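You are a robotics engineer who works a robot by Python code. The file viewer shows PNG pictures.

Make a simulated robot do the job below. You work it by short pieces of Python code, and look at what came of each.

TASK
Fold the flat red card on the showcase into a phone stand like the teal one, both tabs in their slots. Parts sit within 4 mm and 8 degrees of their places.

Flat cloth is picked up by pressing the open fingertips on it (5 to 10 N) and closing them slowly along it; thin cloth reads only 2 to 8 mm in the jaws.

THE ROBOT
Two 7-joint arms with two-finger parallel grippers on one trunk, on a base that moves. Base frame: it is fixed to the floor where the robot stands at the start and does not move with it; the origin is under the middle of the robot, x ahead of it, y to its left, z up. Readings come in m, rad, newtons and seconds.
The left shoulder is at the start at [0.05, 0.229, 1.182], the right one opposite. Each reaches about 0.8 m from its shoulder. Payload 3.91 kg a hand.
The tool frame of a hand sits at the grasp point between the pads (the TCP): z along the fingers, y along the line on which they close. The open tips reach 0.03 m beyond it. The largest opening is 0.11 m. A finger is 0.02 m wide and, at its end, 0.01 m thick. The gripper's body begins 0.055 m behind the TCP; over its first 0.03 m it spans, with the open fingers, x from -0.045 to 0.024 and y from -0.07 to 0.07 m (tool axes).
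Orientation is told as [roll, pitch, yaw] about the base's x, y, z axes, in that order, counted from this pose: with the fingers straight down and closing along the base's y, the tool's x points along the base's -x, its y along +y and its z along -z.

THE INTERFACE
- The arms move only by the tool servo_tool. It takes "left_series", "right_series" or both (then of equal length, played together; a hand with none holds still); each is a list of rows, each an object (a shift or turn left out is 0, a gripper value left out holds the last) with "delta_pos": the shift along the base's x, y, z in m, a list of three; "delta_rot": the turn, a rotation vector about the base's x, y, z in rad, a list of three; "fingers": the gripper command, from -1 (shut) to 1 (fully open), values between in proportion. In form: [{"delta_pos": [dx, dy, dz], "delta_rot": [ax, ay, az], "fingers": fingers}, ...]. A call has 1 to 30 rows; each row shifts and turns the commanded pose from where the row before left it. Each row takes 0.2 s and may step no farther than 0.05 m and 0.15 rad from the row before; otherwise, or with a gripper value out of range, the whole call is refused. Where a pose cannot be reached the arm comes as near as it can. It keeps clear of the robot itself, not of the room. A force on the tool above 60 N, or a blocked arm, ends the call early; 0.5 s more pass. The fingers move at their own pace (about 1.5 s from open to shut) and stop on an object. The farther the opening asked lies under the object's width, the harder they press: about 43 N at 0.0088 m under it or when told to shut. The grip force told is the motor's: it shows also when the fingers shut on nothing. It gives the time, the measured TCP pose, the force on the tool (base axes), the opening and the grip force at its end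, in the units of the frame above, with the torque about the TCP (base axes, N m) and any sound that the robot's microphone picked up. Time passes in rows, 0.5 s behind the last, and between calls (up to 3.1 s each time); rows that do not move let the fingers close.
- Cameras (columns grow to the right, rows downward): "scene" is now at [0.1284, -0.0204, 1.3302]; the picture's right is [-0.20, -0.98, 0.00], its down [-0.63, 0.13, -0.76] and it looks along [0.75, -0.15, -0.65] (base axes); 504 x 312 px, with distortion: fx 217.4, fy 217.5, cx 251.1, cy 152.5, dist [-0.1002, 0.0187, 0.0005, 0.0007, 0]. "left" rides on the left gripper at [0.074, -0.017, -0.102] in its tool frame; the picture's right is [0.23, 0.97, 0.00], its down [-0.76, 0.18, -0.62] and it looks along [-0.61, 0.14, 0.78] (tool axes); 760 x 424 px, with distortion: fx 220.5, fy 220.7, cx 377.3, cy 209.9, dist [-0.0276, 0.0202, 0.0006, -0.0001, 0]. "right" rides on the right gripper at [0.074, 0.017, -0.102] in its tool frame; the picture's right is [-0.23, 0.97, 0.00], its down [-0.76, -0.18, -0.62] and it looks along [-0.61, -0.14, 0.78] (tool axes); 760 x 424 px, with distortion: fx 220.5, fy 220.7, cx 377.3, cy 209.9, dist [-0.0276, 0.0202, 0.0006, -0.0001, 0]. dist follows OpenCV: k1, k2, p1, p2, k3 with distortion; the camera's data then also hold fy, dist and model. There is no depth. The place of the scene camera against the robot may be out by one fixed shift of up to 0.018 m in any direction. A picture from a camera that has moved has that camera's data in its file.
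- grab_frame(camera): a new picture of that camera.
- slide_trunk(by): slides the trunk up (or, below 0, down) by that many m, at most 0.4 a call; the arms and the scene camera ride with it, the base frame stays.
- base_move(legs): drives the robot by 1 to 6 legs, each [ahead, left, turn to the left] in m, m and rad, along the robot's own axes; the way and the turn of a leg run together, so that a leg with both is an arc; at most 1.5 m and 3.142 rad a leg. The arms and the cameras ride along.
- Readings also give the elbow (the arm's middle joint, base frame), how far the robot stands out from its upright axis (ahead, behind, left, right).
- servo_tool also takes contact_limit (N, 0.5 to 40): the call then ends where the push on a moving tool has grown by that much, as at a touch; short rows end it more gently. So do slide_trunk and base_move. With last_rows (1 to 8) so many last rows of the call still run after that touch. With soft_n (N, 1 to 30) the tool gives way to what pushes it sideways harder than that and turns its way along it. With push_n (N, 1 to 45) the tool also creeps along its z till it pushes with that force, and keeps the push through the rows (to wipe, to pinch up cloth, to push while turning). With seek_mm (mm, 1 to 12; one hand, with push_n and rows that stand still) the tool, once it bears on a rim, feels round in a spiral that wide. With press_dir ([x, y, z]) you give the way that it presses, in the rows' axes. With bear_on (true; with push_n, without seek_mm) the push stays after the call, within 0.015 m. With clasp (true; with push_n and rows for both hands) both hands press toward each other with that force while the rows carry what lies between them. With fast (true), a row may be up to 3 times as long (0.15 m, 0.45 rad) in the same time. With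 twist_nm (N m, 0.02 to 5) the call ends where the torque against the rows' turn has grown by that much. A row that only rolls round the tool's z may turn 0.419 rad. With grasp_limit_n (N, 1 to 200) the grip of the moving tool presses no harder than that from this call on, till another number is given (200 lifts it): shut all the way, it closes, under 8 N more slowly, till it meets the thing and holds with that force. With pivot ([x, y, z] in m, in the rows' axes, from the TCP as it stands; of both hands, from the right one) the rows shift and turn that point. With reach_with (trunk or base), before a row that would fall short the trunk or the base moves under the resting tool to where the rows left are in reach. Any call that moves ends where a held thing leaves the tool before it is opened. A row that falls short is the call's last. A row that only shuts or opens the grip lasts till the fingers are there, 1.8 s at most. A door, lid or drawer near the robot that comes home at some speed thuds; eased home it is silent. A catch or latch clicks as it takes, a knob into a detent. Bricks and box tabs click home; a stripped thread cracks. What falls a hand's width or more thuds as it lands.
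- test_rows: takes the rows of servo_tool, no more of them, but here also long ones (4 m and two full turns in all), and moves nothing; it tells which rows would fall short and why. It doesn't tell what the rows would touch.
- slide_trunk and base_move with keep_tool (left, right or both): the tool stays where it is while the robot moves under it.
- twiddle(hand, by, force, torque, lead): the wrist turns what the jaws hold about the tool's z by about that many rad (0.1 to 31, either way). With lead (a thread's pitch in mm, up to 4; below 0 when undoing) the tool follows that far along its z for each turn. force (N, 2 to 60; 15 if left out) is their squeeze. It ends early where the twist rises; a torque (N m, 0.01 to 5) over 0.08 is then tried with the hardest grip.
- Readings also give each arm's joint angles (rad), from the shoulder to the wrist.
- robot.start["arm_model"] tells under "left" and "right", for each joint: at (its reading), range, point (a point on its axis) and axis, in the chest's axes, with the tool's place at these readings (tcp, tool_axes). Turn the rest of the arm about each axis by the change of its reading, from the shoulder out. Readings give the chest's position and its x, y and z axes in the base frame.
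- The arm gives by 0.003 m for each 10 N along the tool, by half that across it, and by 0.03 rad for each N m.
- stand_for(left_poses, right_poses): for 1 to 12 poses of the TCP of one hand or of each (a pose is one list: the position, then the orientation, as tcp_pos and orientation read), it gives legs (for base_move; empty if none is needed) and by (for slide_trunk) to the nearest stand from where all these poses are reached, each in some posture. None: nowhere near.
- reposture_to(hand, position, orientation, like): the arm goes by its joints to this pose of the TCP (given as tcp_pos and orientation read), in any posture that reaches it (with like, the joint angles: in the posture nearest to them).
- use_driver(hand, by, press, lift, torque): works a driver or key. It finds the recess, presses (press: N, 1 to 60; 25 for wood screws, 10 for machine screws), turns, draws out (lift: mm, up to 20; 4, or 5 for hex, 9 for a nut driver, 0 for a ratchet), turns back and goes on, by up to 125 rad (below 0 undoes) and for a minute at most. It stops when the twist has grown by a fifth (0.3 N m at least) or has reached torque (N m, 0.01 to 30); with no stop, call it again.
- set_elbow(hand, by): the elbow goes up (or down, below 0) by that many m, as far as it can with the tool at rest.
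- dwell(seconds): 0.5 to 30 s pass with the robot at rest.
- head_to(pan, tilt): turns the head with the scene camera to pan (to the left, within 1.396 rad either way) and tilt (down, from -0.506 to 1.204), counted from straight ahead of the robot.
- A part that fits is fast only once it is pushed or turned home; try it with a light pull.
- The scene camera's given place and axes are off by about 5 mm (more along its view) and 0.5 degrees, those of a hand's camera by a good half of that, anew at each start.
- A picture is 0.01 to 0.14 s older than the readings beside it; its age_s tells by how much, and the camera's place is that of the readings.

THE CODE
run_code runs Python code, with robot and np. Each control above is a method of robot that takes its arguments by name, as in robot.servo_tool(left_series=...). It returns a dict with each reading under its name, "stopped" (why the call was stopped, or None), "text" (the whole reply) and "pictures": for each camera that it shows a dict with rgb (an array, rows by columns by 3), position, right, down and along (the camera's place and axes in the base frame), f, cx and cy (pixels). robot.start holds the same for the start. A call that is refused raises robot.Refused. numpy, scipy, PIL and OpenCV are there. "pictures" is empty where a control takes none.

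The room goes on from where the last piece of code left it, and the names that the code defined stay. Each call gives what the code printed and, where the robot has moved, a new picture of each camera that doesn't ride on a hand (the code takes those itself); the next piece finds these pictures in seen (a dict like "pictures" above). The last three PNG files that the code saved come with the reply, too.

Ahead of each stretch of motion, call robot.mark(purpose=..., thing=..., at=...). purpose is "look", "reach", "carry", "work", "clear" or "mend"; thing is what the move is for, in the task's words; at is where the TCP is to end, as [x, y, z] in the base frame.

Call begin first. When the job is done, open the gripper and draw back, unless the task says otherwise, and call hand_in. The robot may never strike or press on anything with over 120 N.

Request:
begin()

```text
The code runs in /workdir/runs/start0.
time: 0.0
left_tcp_pos: [0.4798, 0.1117, 1.2537]
left_orientation: [0.0, 0.0, 0.0]
left_ft_force: [1.2, -0.7, 0.3]
left_torque: [0.0, 0.03, 0.02]
left_finger_gap: 0.11
left_finger_force: 0.1
left_joint angles: [2.044, 0.387, -1.445, 1.262, -1.22, 1.979, -2.166]
left_elbow: [0.3114, 0.3298, 1.3163]
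right_tcp_pos: [0.3472, -0.2327, 1.2727]
right_orientation: [0.0, 0.0, -0.001]
right_ft_force: [0.0, -0.2, -0.2]
right_torque: [-0.02, 0.02, 0.02]
right_finger_gap: 0.11
right_finger_force: 0.0
right_joint angles: [-0.286, 2.382, 0.869, 1.808, 2.435, -1.719, 0.789]
right_elbow: [0.1274, -0.4325, 1.4036]
trunk travel left (down, up): [-0.402, 0.101]
robot x, y, heading: [0.0002, 0.0005, 0.002]
stands out: [0.527, 0.295, 0.395, 0.505]
chest position: [0.0006, 0.0006, 1.1821]
chest axes: [[1.0, 0.0, 0.0], [0.0, 1.0, 0.0], [0.0, 0.0, 1.0]]
head pan, tilt: [-0.202, 0.705]
at 0 s; pictures: scene
```

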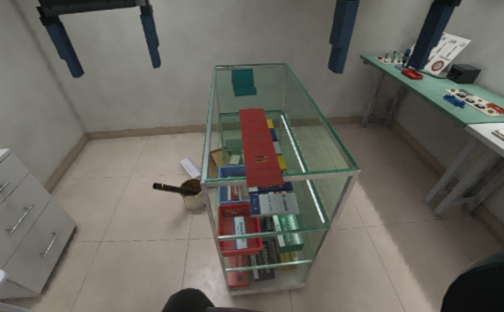

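```python
from PIL import Image
import cv2
print(robot.start.keys())
P={}
for c in ['scene','left','right']:
    r=robot.grab_frame(camera=c)
    p=r['pictures'][c]; P[c]=p
    print(c,{k:v for k,v in p.items() if k!='rgb'})
im=Image.fromarray(P['scene']['rgb']).crop((180,50,380,220)).resize((1200,1020),Image.BICUBIC); im.save('s.png')
Image.fromarray(P['left']['rgb']).resize((1520,848),Image.BICUBIC).save('l.png')
Image.fromarray(P['right']['rgb']).resize((1520,848),Image.BICUBIC).save('r.png')
print(robot.start['arm_model'])
```

```text
dict_keys(['stopped', 'text', 'time', 'left_tcp_pos', 'left_orientation', 'left_ft_force', 'left_torque', 'left_finger_gap', 'left_finger_force', 'left_joint angles', 'left_elbow', 'right_tcp_pos', 'right_orientation', 'right_ft_force', 'right_torque', 'right_finger_gap', 'right_finger_force', 'right_joint angles', 'right_elbow', 'trunk travel left (down, up)', 'robot x, y, heading', 'stands out', 'chest position', 'chest axes', 'head pan, tilt', 'pictures', 'arm_model'])
scene {'position': array([ 0.1284, -0.0204,  1.3302]), 'right': array([-0.2014, -0.9795,  0.    ]), 'down': array([-0.6344,  0.1305, -0.7619]), 'along': array([ 0.7463, -0.1535, -0.6477]), 'f': 217.4, 'cx': 251.1, 'cy': 152.5, 'fy': 217.5, 'dist': array([-0.1002,  0.0187,  0.0005,  0.0007,  0.    ]), 'model': 'radial', 'age_s': 0.091}
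left {'position': array([0.4064, 0.0955, 1.3562]), 'right': array([-2.292e-01,  9.734e-01,  1.000e-04]), 'down': array([0.7619, 0.1794, 0.6222]), 'along': array([ 0.6057,  0.1427, -0.7827]), 'f': 220.5, 'cx': 377.3, 'cy': 209.9, 'fy': 220.7, 'dist': array([-0.0276,  0.0202,  0.0006, -0.0001,  0.    ]), 'model': 'radial', 'age_s': 0.097}
right {'position': array([ 0.273 , -0.2148,  1.3767]), 'right': array([2.274e-01, 9.738e-01, 9.000e-04]), 'down': array([ 0.7611, -0.1783,  0.6235]), 'along': array([ 0.6073, -0.1411, -0.7818]), 'f': 220.5, 'cx': 377.3, 'cy': 209.9, 'fy': 220.7, 'dist': array([-0.0276,  0.0202,  0.0006, -0.0001,  0.    ]), 'model': 'radial', 'age_s': 0.104}
{'left': {'at': [2.04308, 0.38816, -1.44496, 1.26135, -1.22051, 1.97903, -2.1663], 'range': [[-1.15192, 2.96706], [-0.40143, 2.56563], [-2.56563, 2.56563], [0.03491, 2.51327], [-2.86234, 2.86234], [-2.00713, 2.00713], [-3.00197, 3.00197]], 'point': [[0.05, 0.1646, 0.0], [0.05, 0.229, 0.0], [0.1267, 0.2642, 0.0392], [0.3111, 0.328, 0.1362], [0.3746, 0.2679, 0.1806], [0.4797, 0.113, 0.2617], [0.4797, 0.113, 0.2067]], 'axis': [[0.0, -1.0, 0.0], [-0.4549, 0.0, 0.8906], [-0.8243, -0.3785, -0.421], [0.4935, -0.1161, -0.8619], [-0.5153, 0.7594, -0.3973], [0.8275, 0.5615, 0.0], [-0.0003, 0.0003, 1.0]], 'slides': [False, False, False, False, False, False, False], 'tcp': [0.4797, 0.1129, 0.0717], 'tool_axes': [[-1.0, -0.0006, -0.0003], [-0.0006, 1.0, -0.0003], [0.0003, -0.0003, -1.0]]}, 'right': {'at': [-0.28711, 2.38272, 0.869, 1.80746, 2.43421, -1.7195, 0.78837], 'range': [[-1.15192, 2.96706], [-0.40143, 2.56563], [-2.56563, 2.56563], [0.03491, 2.51327], [-2.86234, 2.86234], [-2.00713, 2.00713], [-3.00197, 3.00197]], 'point': [[0.05, -0.1646, 0.0], [0.05, -0.229, 0.0], [0.0691, -0.293, 0.0647], [0.1291, -0.4312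, 0.2222], [0.2037, -0.3748, 0.2515], [0.3462, -0.232, 0.2819], [0.3462, -0.232, 0.2269]], 'axis': [[0.0, -1.0, 0.0], [-0.9591, 0.0, 0.2832], [0.2055, -0.6881, 0.6959], [-0.6066, 0.4684, 0.6423], [0.6984, 0.7, 0.149], [0.7079, -0.7063, 0.0003], [0.0009, 0.0004, -1.0]], 'slides': [False, False, False, False, False, False, False], 'tcp': [0.3463, -0.2319, 0.0919], 'tool_axes': [[-1.0, 0.0018, -0.0009], [0.0018, 1.0, 0.0004], [0.0009, 0.0004, -1.0]]}}
at 0 s; pictures: s.png, l.png, r.png
```

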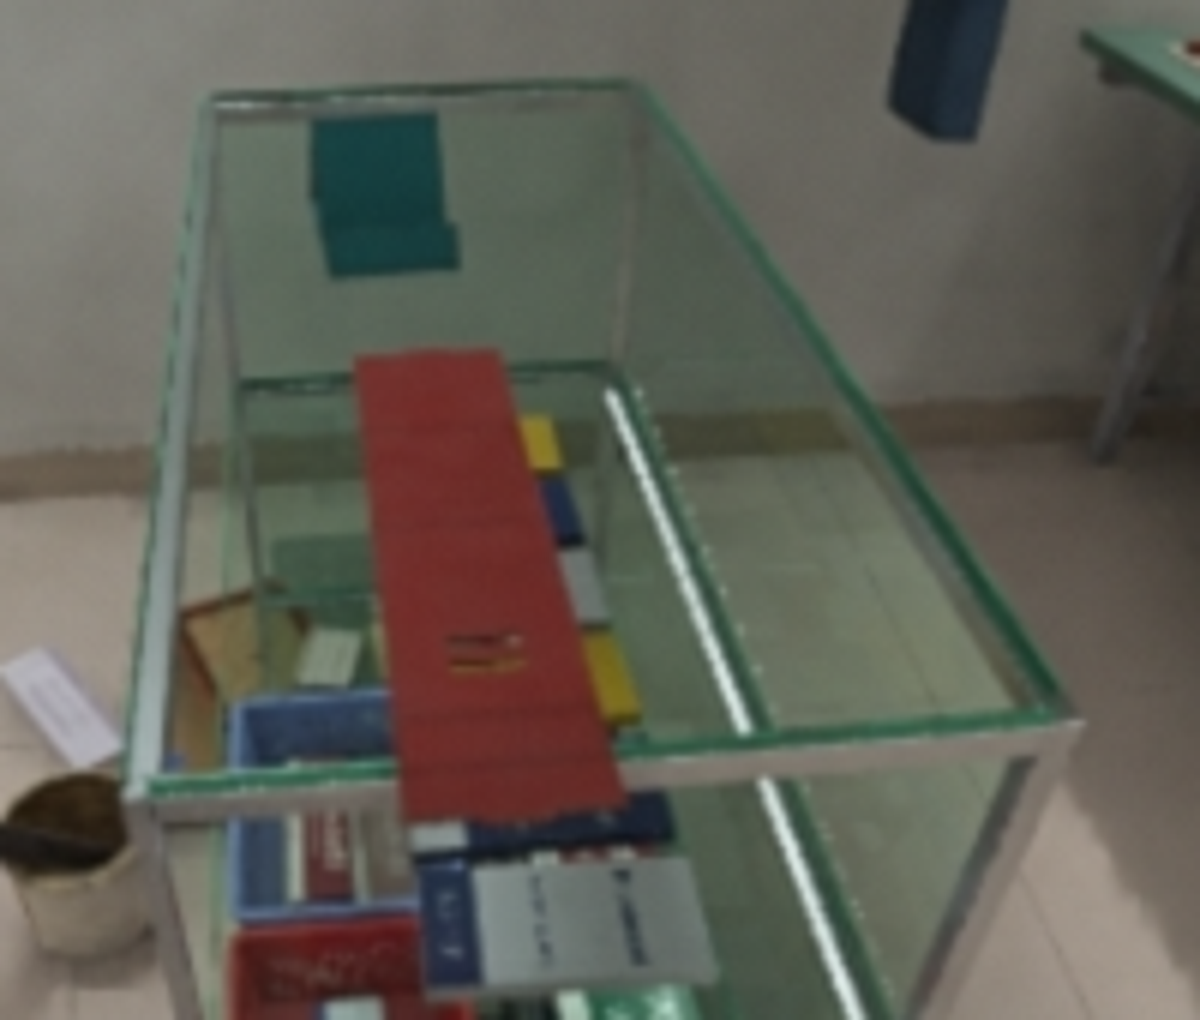

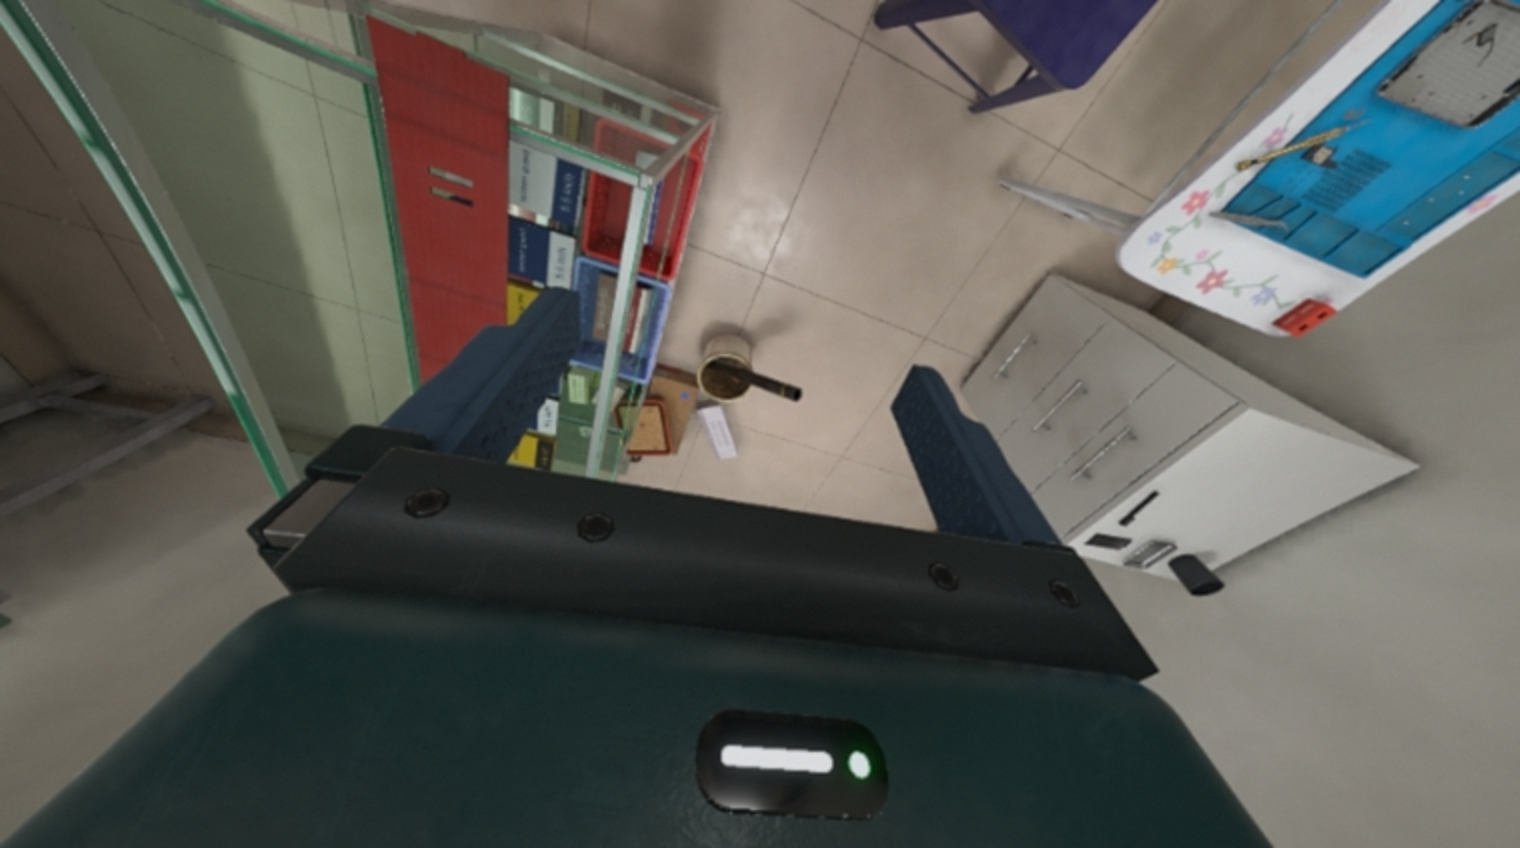

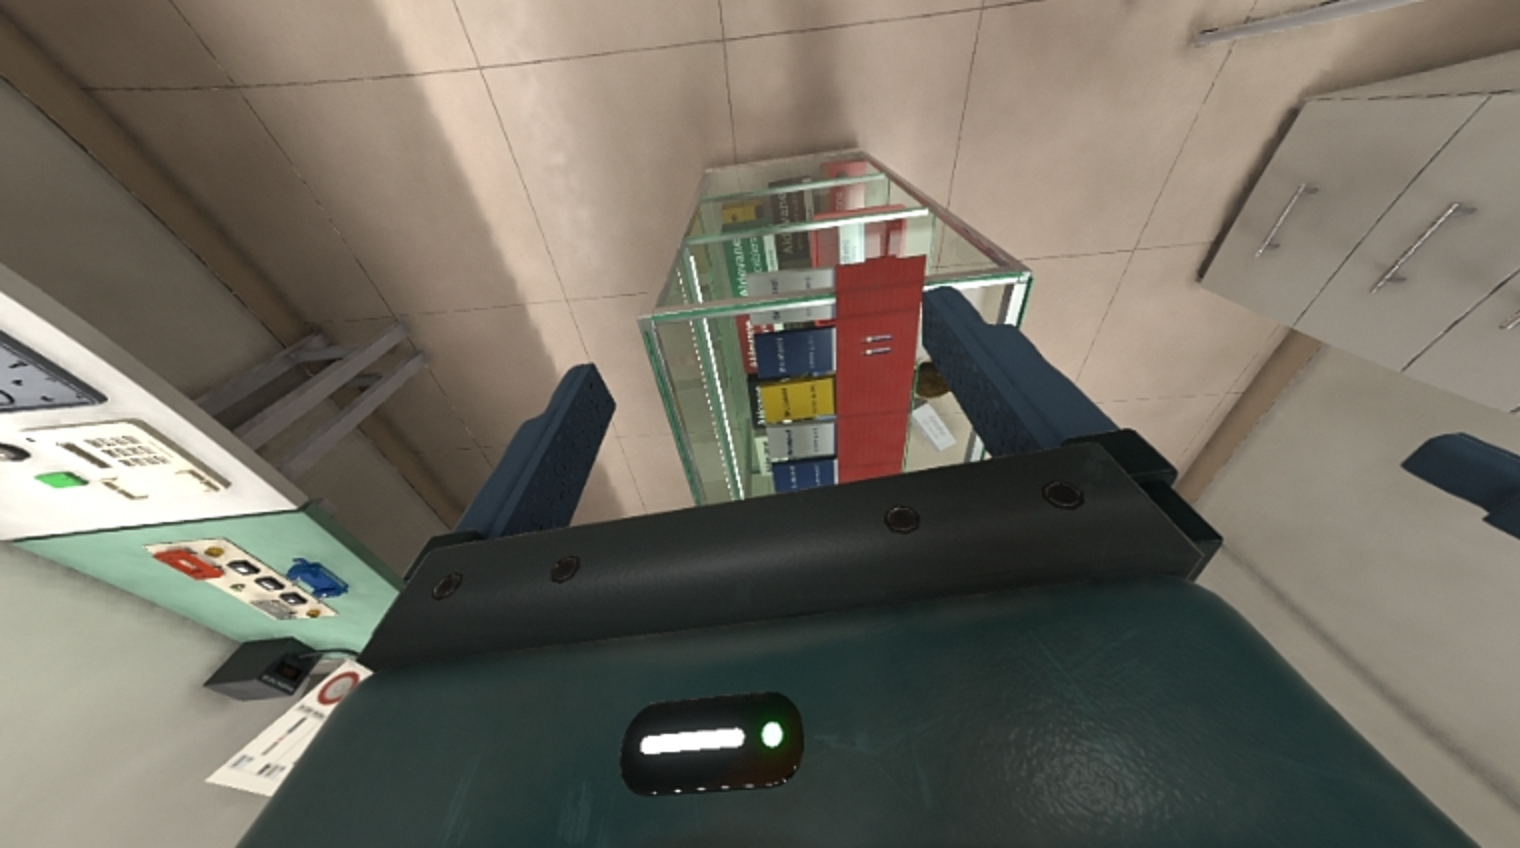

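```python
def avg(c,n=8):
    acc=None
    for i in range(n):
        p=robot.grab_frame(camera=c)['pictures'][c]
        a=p['rgb'].astype(np.float32); acc=a if acc is None else acc+a
    p=dict(p); p['rgb']=acc/n
    return p
def crop(p,box,s,name,gain=1.0,gamma=1.0,grid=0):
    a=np.clip(255*(np.clip(p['rgb'].astype(np.float32)*gain,0,255)/255)**gamma,0,255).astype(np.uint8)
    im=Image.fromarray(a).crop(box).resize((int((box[2]-box[0])*s),int((box[3]-box[1])*s)),Image.LANCZOS)
    if grid:
        from PIL import ImageDraw
        d=ImageDraw.Draw(im)
        for x in range((box[0]//grid+1)*grid,box[2],grid):
            X=(x-box[0]+0.5)*s; d.line([X,0,X,8],fill=(255,255,0)); d.text((X+2,8),str(x),fill=(255,255,0))
        for y in range((box[1]//grid+1)*grid,box[3],grid):
            Y=(y-box[1]+0.5)*s; d.line([0,Y,8,Y],fill=(255,255,0)); d.text((10,Y-4),str(y),fill=(255,255,0))
    if name: im.save(name)
    return im
def K(p): return np.array([[p['f'],0,p['cx']],[0,p['fy'],p['cy']],[0,0,1.]])
def Rc(p):
    R=np.array([p['right'],p['down'],p['along']],float)
    u,_,vt=np.linalg.svd(R); return u@vt
def ray(p,u,v):
    xy=cv2.undistortPointsIter(np.array([[[u,v]]],float),K(p),np.array(p['dist'],float),None,None,(3,100,1e-9))[0,0]
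    d=Rc(p).T@np.array([xy[0],xy[1],1.]); return np.array(p['position'],float),d/np.linalg.norm(d)
def proj(p,X):
    X=np.atleast_2d(np.array(X,float)); Xc=(X-p['position'])@Rc(p).T
    uv,_=cv2.projectPoints(Xc,np.zeros(3),np.zeros(3),K(p),np.array(p['dist'],float)); return uv[:,0]
def onz(p,u,v,z):
    o,d=ray(p,u,v); return o+d*(z-o[2])/d[2]
def tri(obs):
    A=np.zeros((3,3));b=np.zeros(3)
    for p,u,v in obs:
        o,d=ray(p,u,v); M=np.eye(3)-np.outer(d,d); A+=M;b+=M@o
    X=np.linalg.solve(A,b); return X,[np.round(proj(p,X)[0]-[u,v],1) for p,u,v in obs]
np.set_printoptions(precision=4,suppress=True)
A0={c:avg(c,12) for c in ['scene','left','right']}
crop(A0['scene'],(215,55,275,105),18,'a.png',gain=1.8,grid=10)
crop(A0['scene'],(220,100,310,200),11,'b.png',gain=1.5,grid=10)
crop(A0['left'],(165,0,335,205),6,'c.png',gain=1.3,grid=10)
```

```text
at 0 s; pictures: a.png, b.png, c.png
```

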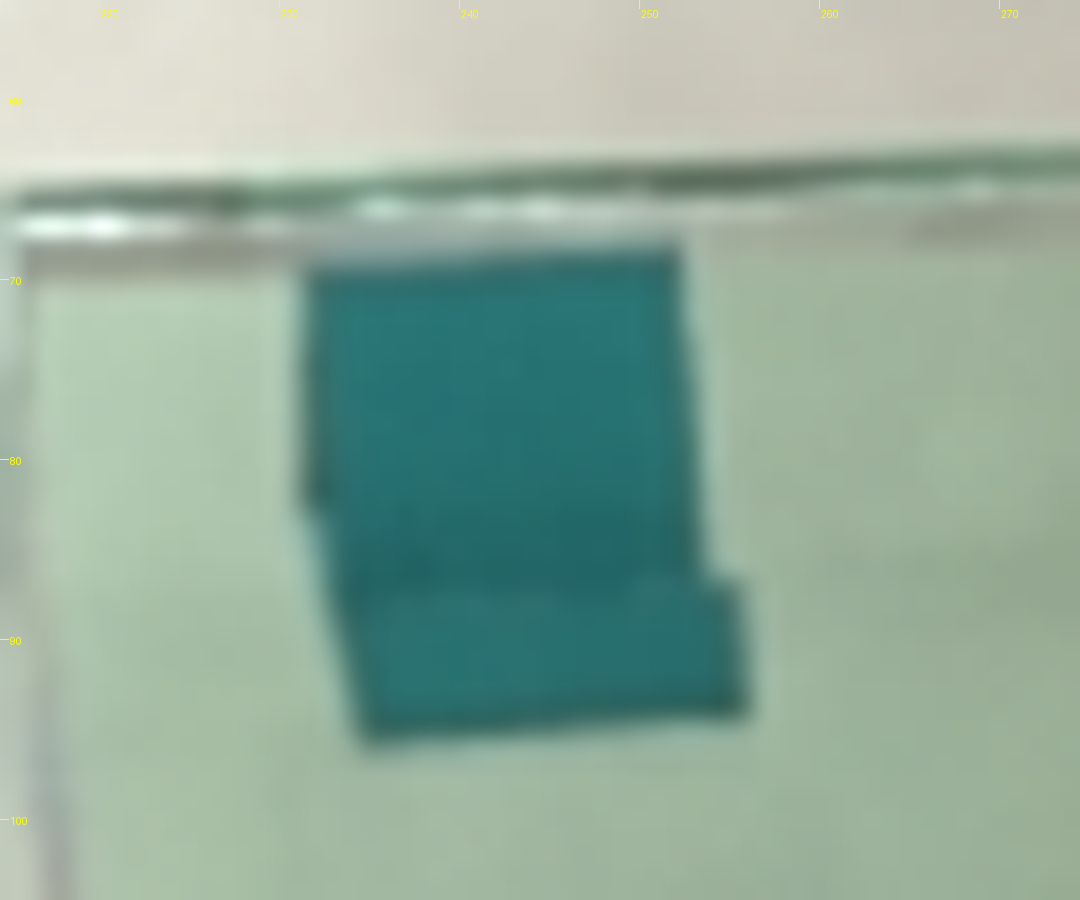

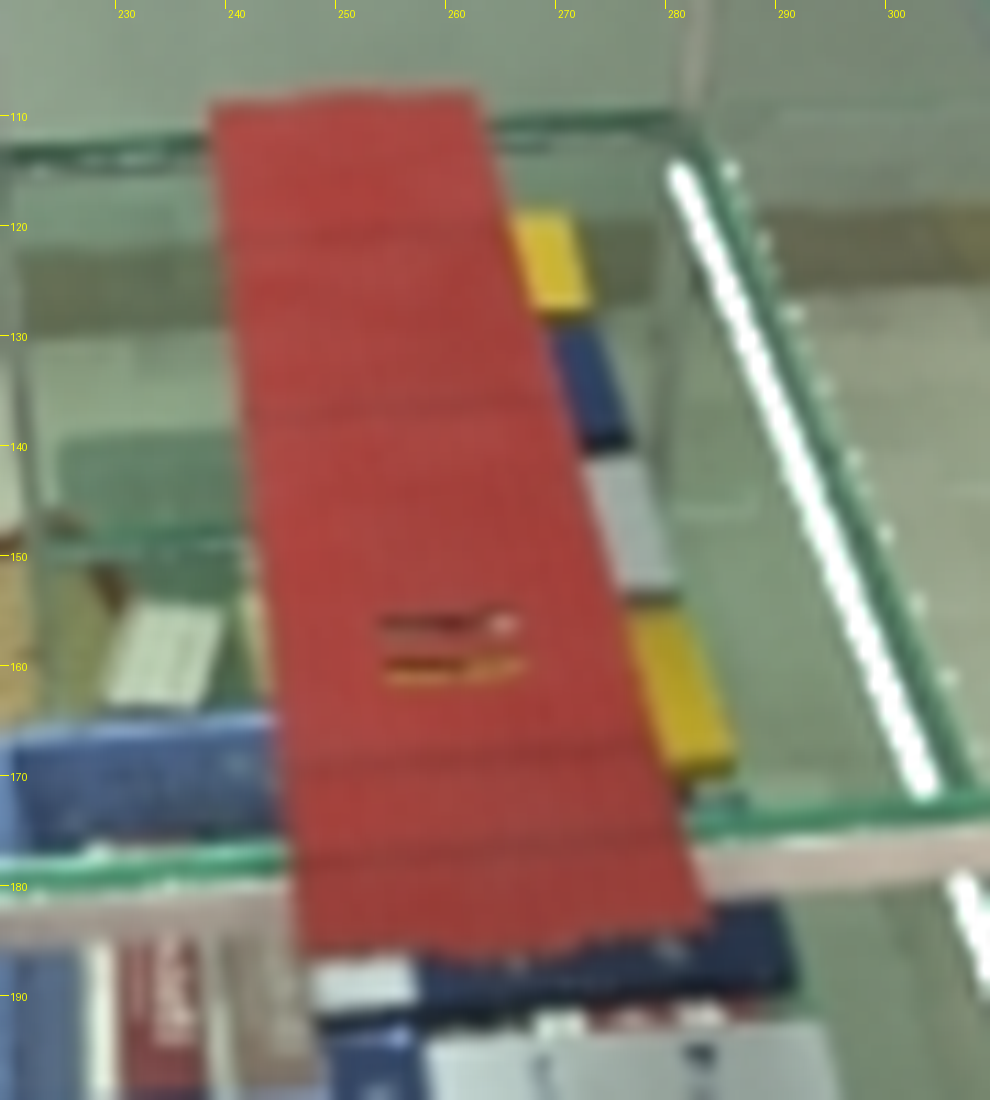

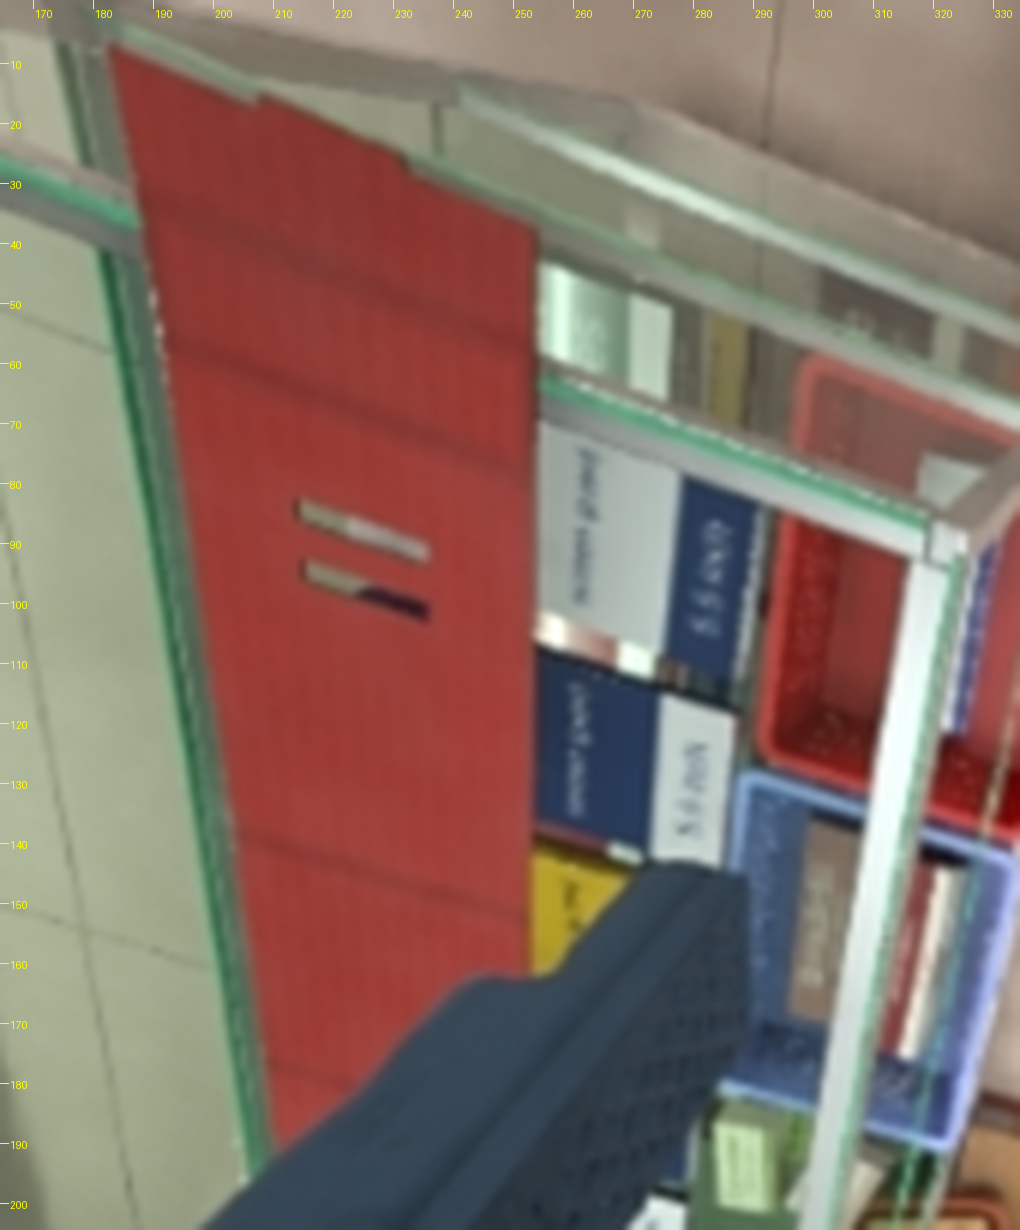

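```python
crop(A0['right'],(400,115,530,250),8,'a.png',gain=1.1,grid=10)
S,L,Rr=A0['scene'],A0['left'],A0['right']
print('near left corner',tri([(S,246.8,186.2),(L,254,37.7),(Rr,462.5,127.5)]))
print('near right corner',tri([(S,284.3,183.6),(L,182.3,6.5),(Rr,417.5,132.5)]))
print('slot1',tri([(S,260.8,160.4),(L,224.8,88),(Rr,438,169.5)]))
print('slot2',tri([(S,260.3,156),(L,225.3,98),(Rr,438,175.5)]))
```

```text
near left corner (array([ 0.4504, -0.081 ,  0.9456]), [array([1.9, 1.5]), array([0.1, 0.5]), array([2.3, 1.3])])
near right corner (array([ 0.4396, -0.1682,  0.9478]), [array([2.1, 1.1]), array([0.8, 0.6]), array([2.1, 1.3])])
slot1 (array([ 0.5302, -0.134 ,  0.9467]), [array([1.9, 0.7]), array([1. , 0.6]), array([1.8, 0.8])])
slot2 (array([ 0.5452, -0.1355,  0.9483]), [array([1.7, 0.9]), array([0.7, 0.2]), array([1.7, 1.1])])
at 0 s; pictures: a.png
```

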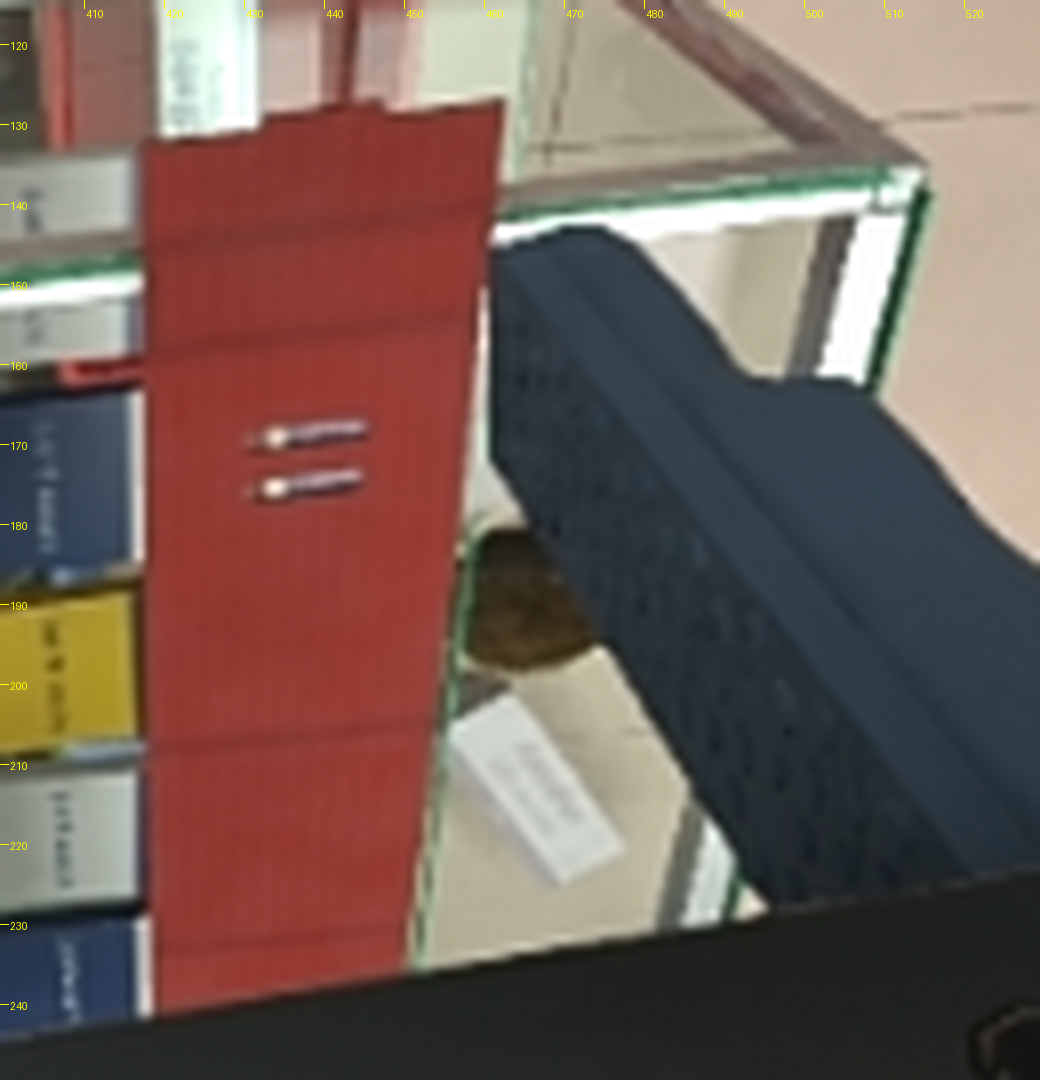

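```python
from PIL import ImageDraw
def rect(p,O,ex,ey,xr,yr,res=0.0004,gain=1.0,tick=0.01,name=None,chan=None):
    xs=np.arange(xr[0],xr[1],res); ys=np.arange(yr[1],yr[0],-res)
    X,Y=np.meshgrid(xs,ys)
    Pw=np.array(O)+X[...,None]*np.array(ex)+Y[...,None]*np.array(ey)
    Xc=(Pw-p['position'])@Rc(p).T
    x=Xc[...,0]/Xc[...,2]; y=Xc[...,1]/Xc[...,2]; r2=x*x+y*y
    k1,k2,p1,p2,k3=p['dist']; f=1+k1*r2+k2*r2*r2
    u=p['f']*(x*f+2*p1*x*y+p2*(r2+2*x*x))+p['cx']; v=p['fy']*(y*f+p1*(r2+2*y*y)+2*p2*x*y)+p['cy']
    a=cv2.remap(p['rgb'].astype(np.float32),u.astype(np.float32),v.astype(np.float32),cv2.INTER_CUBIC)
    im=Image.fromarray(np.clip(a*gain,0,255).astype(np.uint8)); d=ImageDraw.Draw(im)
    for t in np.arange(np.ceil(xr[0]/tick),xr[1]/tick):
        Xp=(t*tick-xr[0])/res; d.line([Xp,0,Xp,6],fill=(255,255,0))
        if t%2==0: d.text((Xp-6,8),'%d'%round(t*tick*1000),fill=(255,255,0))
    for t in np.arange(np.ceil(yr[0]/tick),yr[1]/tick):
        Yp=(yr[1]-t*tick)/res; d.line([0,Yp,6,Yp],fill=(255,255,0))
        if t%2==0: d.text((8,Yp-4),'%d'%round(t*tick*1000),fill=(255,255,0))
    if name: im.save(name)
    return im,a,xs,ys
for z in [0.94,0.947,0.955]:
    print(z,[onz(p,u,v,z)[:2] for p,u,v in [(S,260.8,160.4),(L,224.8,88),(Rr,437.5,168.7)]])
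print(onz(S,238.5,108.5,.947),onz(S,263,107.3,.947),onz(S,246.8,186.2,.947),onz(S,284.3,183.6,.947))
print(onz(L,254,37.7,.947),onz(L,253,160,.947),onz(L,182.3,6.5,.947),onz(L,210,190,.947))
th=-0.115
ex=np.array([np.cos(th),np.sin(th),0]);ey=np.array([-np.sin(th),np.cos(th),0]);O=np.array([0.445,-0.1246,0.947])
ims=[rect(p,O,ex,ey,(-0.03,0.65),(-0.07,0.07),gain=1.4)[0] for p in (S,L,Rr)]
def vcat(ims,name):
    W=max(i.width for i in ims);H=sum(i.height for i in ims);o=Image.new('RGB',(W,H));y=0
    for i in ims:o.paste(i,(0,y));y+=i.height
    o.save(name)
def hcat(ims,name):
    H=max(i.height for i in ims);W=sum(i.width for i in ims);o=Image.new('RGB',(W,H));y=0
    for i in ims:o.paste(i,(y,0));y+=i.width
    o.save(name)
vcat(ims,'a.png')
```

```text
0.94 [array([ 0.5411, -0.1316]), array([ 0.5318, -0.1391]), array([ 0.5292, -0.1375])]
0.947 [array([ 0.5337, -0.1296]), array([ 0.5297, -0.1352]), array([ 0.5251, -0.1388])]
0.955 [array([ 0.5252, -0.1273]), array([ 0.5272, -0.1307]), array([ 0.5204, -0.1402])]
[ 0.8181 -0.116   0.947 ] [ 0.809  -0.2044  0.947 ] [ 0.4545 -0.0773  0.947 ] [ 0.4444 -0.1646  0.947 ]
[ 0.4497 -0.0806  0.947 ] [ 0.6551 -0.1041  0.947 ] [ 0.4393 -0.1695  0.947 ] [ 0.7532 -0.2062  0.947 ]
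at 0 s; pictures: a.png
```

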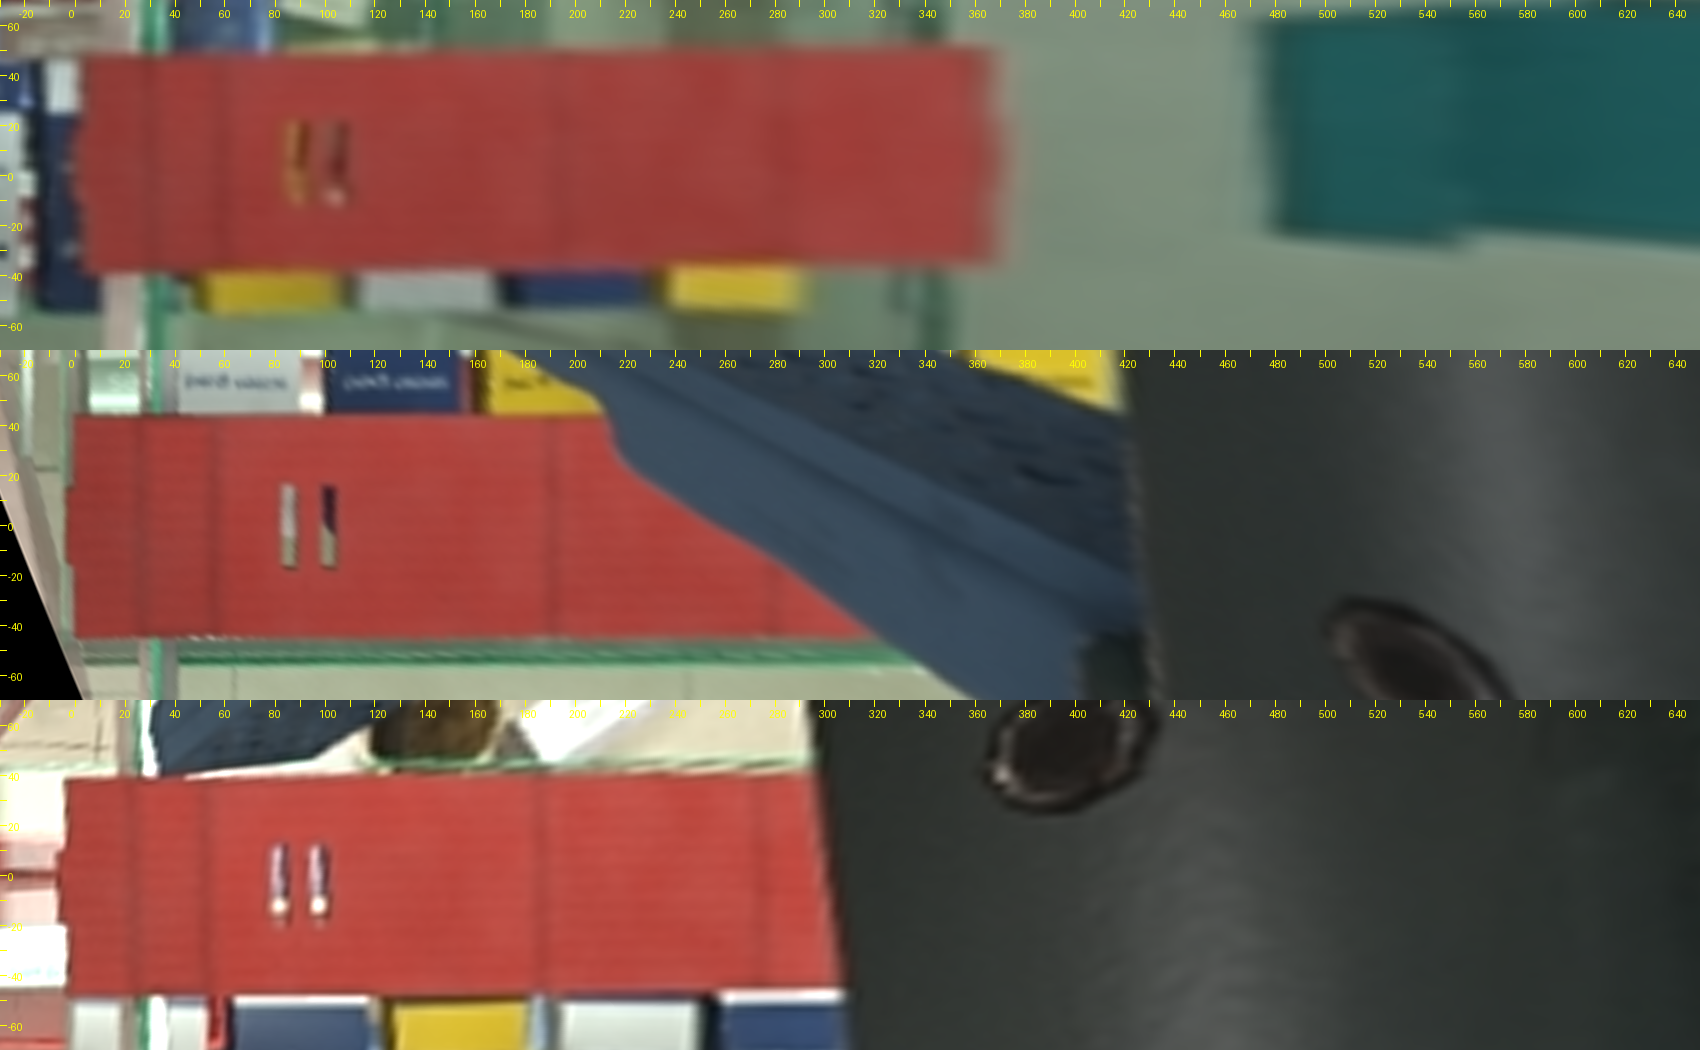

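```python
from scipy.spatial.transform import Rotation as Rot
R0=np.diag([-1.,1,-1])
def Rtool(o): return Rot.from_euler('xyz',o).as_matrix()@R0
def rpy(R): return Rot.from_matrix(R@R0.T).as_euler('xyz')
st=robot.grab_frame(camera='scene'); print(st['text'])
st=robot.start
ims=[]
for h in ['left','right']:
    Rt=Rtool(st[h+'_orientation']); t=np.array(st[h+'_tcp_pos'])
    print(h,Rt.T@(A0[h]['position']-t))
    for sgn in [1,-1]:
        ims.append(rect(A0[h],t+Rt[:,1]*0.055*sgn,Rt[:,2],Rt[:,0],(-0.07,0.045),(-0.03,0.03),res=0.0002,gain=3)[0])
vcat(ims,'a.png')
crop(A0['scene'],(0,0,504,312),3,'b.png',gain=1.6,grid=20)
def uvz(X): X=np.array(X)-O; return np.array([X@ex,X@ey,X[2]])
for n,(u,v) in dict(nl=(202,182),nr=(359,170),fl=(214,66),fr=(287,63)).items(): print(n,onz(S,u,v,.944),uvz(onz(S,u,v,.944)))
print('floor front',onz(S,229,295,0),onz(S,304,287,0))
for z in [0.1,0.2,0.3,0.4]: print(z,onz(S,187,289,z),onz(S,250,308,z))
print('bucket',onz(S,195,205,0))
print('bench legs',onz(S,430,213,0),onz(S,362,125,0))
```

```text
taken
left [ 0.0734 -0.0162 -0.1025]
right [ 0.0742  0.0178 -0.104 ]
nl [0.4908 0.0244 0.944 ] [ 0.0284  0.1533 -0.003 ]
nr [ 0.45   -0.3688  0.944 ] [ 0.033 -0.242 -0.003]
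fl [ 1.3132 -0.0612  0.944 ] [ 0.8552  0.1626 -0.003 ]
fr [ 1.2819 -0.4601  0.944 ] [ 0.8698 -0.2373 -0.003 ]
floor front [0.5078 0.0254 0.    ] [ 0.4615 -0.3914  0.    ]
0.1 [0.5467 0.2323 0.1   ] [ 0.4007 -0.0705  0.1   ]
0.2 [0.5127 0.2117 0.2   ] [ 0.3786 -0.0664  0.2   ]
0.3 [0.4787 0.1912 0.3   ] [ 0.3564 -0.0623  0.3   ]
0.4 [0.4447 0.1706 0.4   ] [ 0.3343 -0.0583  0.4   ]
bucket [1.1555 0.1942 0.    ]
bench legs [ 0.7027 -1.5124  0.    ] [ 1.8822 -1.6785  0.    ]
at 0 s; pictures: a.png, b.png
```

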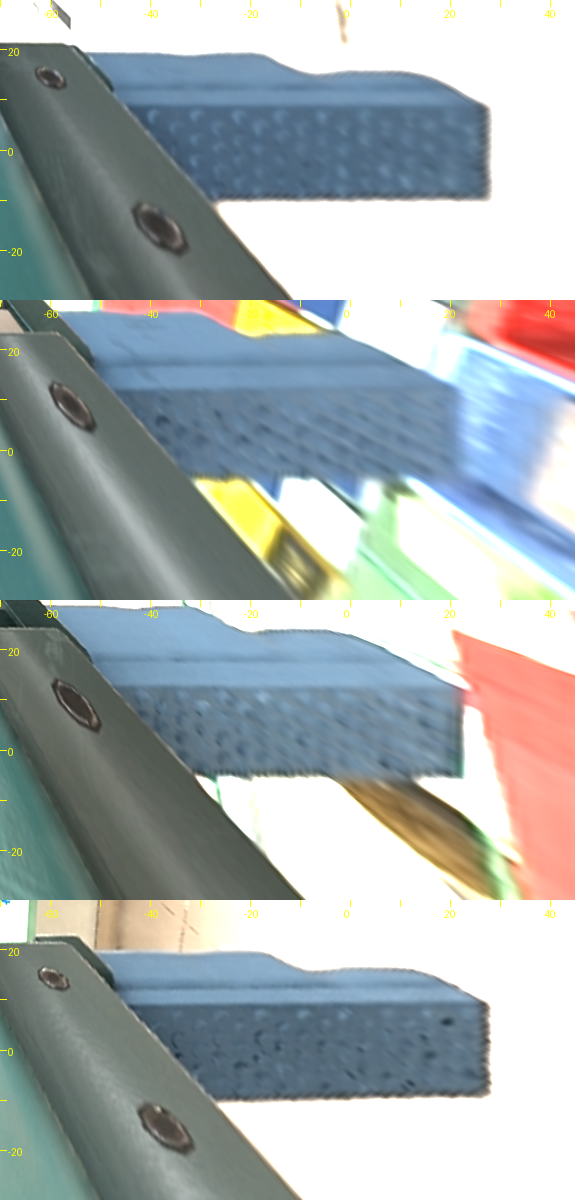

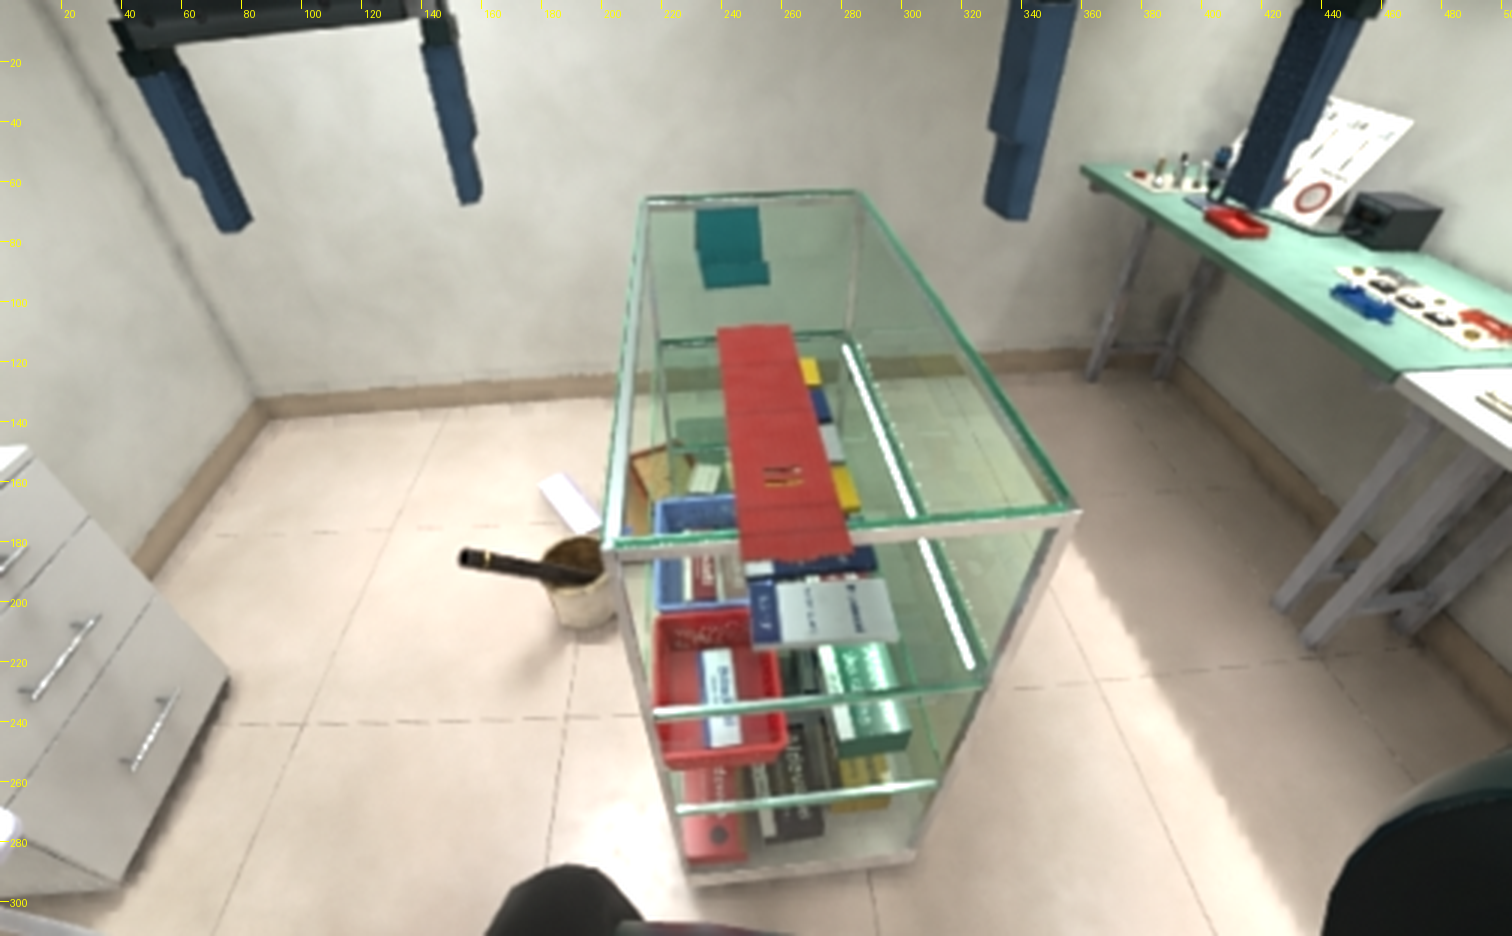

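```python
from scipy.optimize import least_squares
AM=robot.start['arm_model']
def fk(h,q,full=False):
    m=AM[h]; R=np.eye(3); t=np.zeros(3); pts=[];axs=[]
    for i in range(7):
        a=np.array(m['axis'][i]);a=a/np.linalg.norm(a); p=np.array(m['point'][i])
        pts.append(R@p+t);axs.append(R@a)
        Ri=cv2.Rodrigues(a*(q[i]-m['at'][i]))[0]
        t=R@(p-Ri@p)+t; R=R@Ri
    Rt=np.array(m['tool_axes']).T; u_,_,v_=np.linalg.svd(Rt); Rt=u_@v_
    if full: return R@np.array(m['tcp'])+t,R@Rt,np.array(pts),np.array(axs)
    return R@np.array(m['tcp'])+t,R@Rt
def ik(h,p,R,q0,it=60):
    rg=np.array(AM[h]['range']); q=np.clip(np.array(q0,float),rg[:,0]+.02,rg[:,1]-.02)
    for k in range(it):
        t,Rq,pts,axs=fk(h,q,True)
        e=np.r_[p-t,0.3*cv2.Rodrigues(R@Rq.T)[0].ravel()]
        if np.linalg.norm(e)<2e-4: break
        J=np.r_[np.cross(axs,t-pts).T,0.3*axs.T]
        for _ in range(3):
            dq=J.T@np.linalg.solve(J@J.T+1e-4*np.eye(6),e)
            bad=((q<=rg[:,0]+.021)&(dq<0))|((q>=rg[:,1]-.021)&(dq>0))
            if not bad.any(): break
            J[:,bad]=0
        dq*=min(1,0.4/max(1e-9,abs(dq).max()))
        q=np.clip(q+dq,rg[:,0]+.02,rg[:,1]-.02)
    return q,np.linalg.norm(e)
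def tochest(p,R,ch):
    Rz=Rot.from_euler('z',ch[3]).as_matrix(); return Rz.T@(p-np.array(ch[:3])),Rz.T@R
ez=np.array([0,0,1.])
def W(u,v,z): return O+ex*u+ey*v+ez*z     # z counted from the card's top face
def Rphi(phi,flip):
    ph=np.radians(phi); z=-(ex*np.cos(ph)+ez*np.sin(ph)); y=-ey if flip else ey
    return np.c_[np.cross(y,z),y,z]
def lipA(b,a,s=0.0135):
    # b: fold of crease 2, a: fold of crease 1 (deg); point s along panel A
    b_,al=np.radians(b),np.radians(a+b)
    return np.array([0.056-0.029*np.cos(b_)-s*np.cos(al),-0.0015+0.029*np.sin(b_)+s*np.sin(al)])
rng=np.random.default_rng(0)
def sols(h,p,R,ch,n=30):
    pc,Rcs=tochest(p,R,ch); rg=np.array(AM[h]['range']); out=[]
    for i in range(n):
        q,e=ik(h,pc,Rcs,rng.uniform(rg[:,0],rg[:,1]))
        if e<1e-3: out.append(q)
    return out
import time;t0=time.time()
for flip in [0,1]:
  for phi in [200,180,150,120,90,70,55,40]:
    R=Rphi(phi,flip); p=W(0.013 if phi>150 else 0.075,0,0.01)-R[:,2]*0.022
    s=sols('right',p,R,[0,0,1.182,0],20)
    print(flip,phi,len(s))
    for q in s[:3]: print('     ',np.round(q,2),np.round(fk('right',q,True)[2][3],2))
print(time.time()-t0)
```

```text
0 200 7
      [-0.36 -0.25 -0.23  1.91 -2.84 -0.4   2.48] [-0.04 -0.15 -0.29]
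      [-0.39 -0.38 -0.14  1.91 -0.11  0.39 -0.31] [-0.04 -0.11 -0.27]
      [ 0.81  0.58 -1.8   1.91 -1.17 -1.77  1.84] [ 0.24 -0.38 -0.19]
0 180 7
      [-0.42 -0.38 -0.26  2.15 -0.96 -0.23  0.49] [-0.05 -0.11 -0.27]
      [ 0.84  0.64 -1.7   2.15 -0.79 -1.71  1.69] [ 0.24 -0.4  -0.18]
      [-0.4  -0.29 -0.3   2.15 -1.08 -0.31  0.66] [-0.05 -0.13 -0.28]
0 150 9
      [ 1.68  0.56 -2.12  2.12 -2.81  1.45 -1.1 ] [ 0.32 -0.38  0.02]
      [ 0.27  0.16 -0.54  2.12  2.79  1.43 -2.52] [ 0.15 -0.27 -0.29]
      [ 1.81  0.48 -2.27  2.12  0.39 -1.4   2.17] [ 0.33 -0.36  0.05]
0 120 10
      [ 0.48 -0.28 -0.15  1.92 -0.36 -1.91  0.12] [ 0.2  -0.14 -0.25]
      [ 0.5  -0.14 -0.25  1.92 -0.21 -1.95  0.27] [ 0.21 -0.18 -0.26]
      [ 2.13  0.38 -2.41  1.92 -1.87  0.85 -1.4 ] [ 0.31 -0.33  0.14]
0 90 6
      [ 1.13  0.4  -0.93  1.47  1.09 -1.95  0.96] [ 0.32 -0.33 -0.11]
      [ 2.13  0.22 -2.55  1.47 -0.77  0.95 -2.33] [ 0.32 -0.28  0.15]
      [ 1.22  0.45 -1.09  1.47  1.22 -1.85  1.01] [ 0.32 -0.35 -0.09]
0 70 9
      [ 1.5   0.35 -1.52  1.04  1.75 -1.8   0.83] [ 0.35 -0.32 -0.02]
      [ 1.59  0.35 -1.7   1.04 -1.24  1.71 -2.33] [ 0.35 -0.32  0.  ]
      [ 1.71  0.32 -1.94  1.04  2.1  -1.61  0.76] [ 0.35 -0.31  0.03]
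0 55 5
      [ 1.51  0.13 -1.67  0.55  1.95 -1.99  0.58] [ 0.36 -0.25 -0.02]
      [ 1.51  0.13 -1.67  0.55 -1.19  1.99 -2.56] [ 0.36 -0.25 -0.02]
      [ 1.52  0.13 -1.7   0.55 -1.16  1.98 -2.56] [ 0.36 -0.25 -0.02]
0 40 0
1 200 9
      [ 0.08  0.44 -0.92  1.91  1.51  1.1   1.73] [ 0.08 -0.35 -0.29]
      [ 0.17  0.49 -1.03  1.91 -1.56 -1.2  -1.42] [ 0.11 -0.36 -0.28]
      [-0.36 -0.25 -0.23  1.91 -2.83 -0.4  -0.67] [-0.04 -0.15 -0.29]
1 180 5
      [ 0.23  0.54 -1.05  2.15  2.1   1.29  1.37] [ 0.12 -0.37 -0.27]
      [ 0.89  0.63 -1.75  2.15  2.38  1.74  1.72] [ 0.25 -0.4  -0.17]
      [ 0.98  0.62 -1.84  2.15 -0.71 -1.79 -1.37] [ 0.27 -0.39 -0.15]
1 150 7
      [ 0.31  0.23 -0.59  2.13  2.82  1.46  0.7 ] [ 0.16 -0.29 -0.28]
      [ 0.66  0.55 -1.    2.12 -0.1  -1.56 -1.98] [ 0.23 -0.38 -0.21]
      [ 1.67  0.56 -2.11  2.12 -2.81  1.45  2.03] [ 0.32 -0.38  0.02]
1 120 6
      [ 1.44  0.65 -1.55  1.92  0.94 -1.46 -1.72] [ 0.31 -0.4  -0.03]
      [ 0.93  0.5  -0.93  1.92 -2.54  1.79  1.09] [ 0.28 -0.36 -0.16]
      [ 1.07  0.58 -1.1   1.92  0.72 -1.7  -1.94] [ 0.29 -0.38 -0.12]
1 90 5
      [ 1.18  0.43 -1.01  1.47  1.16 -1.9  -2.15] [ 0.32 -0.34 -0.1 ]
      [ 2.06  0.31 -2.39  1.47 -0.95  1.04  0.91] [ 0.32 -0.31  0.13]
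      [ 1.93  0.41 -2.17  1.47 -1.16  1.18  0.99] [ 0.33 -0.34  0.09]
1 70 9
      [ 1.4   0.34 -1.33  1.04  1.6  -1.89 -2.3 ] [ 0.35 -0.31 -0.04]
      [ 1.38  0.33 -1.29  1.04 -1.58  1.91  0.84] [ 0.35 -0.31 -0.05]
      [ 1.95  0.13 -2.55  1.04 -0.49  1.39  0.54] [ 0.34 -0.26  0.1 ]
1 55 9
      [ 1.51  0.13 -1.67  0.55  1.96 -1.99 -2.56] [ 0.36 -0.25 -0.02]
      [ 1.61  0.1  -2.07  0.55  2.32 -1.89 -2.62] [ 0.36 -0.24  0.  ]
      [ 1.62  0.09 -2.1   0.55  2.35 -1.89 -2.63] [ 0.36 -0.24  0.01]
1 40 0
2.918123722076416
at 0 s; pictures: none, as the robot has not moved
```

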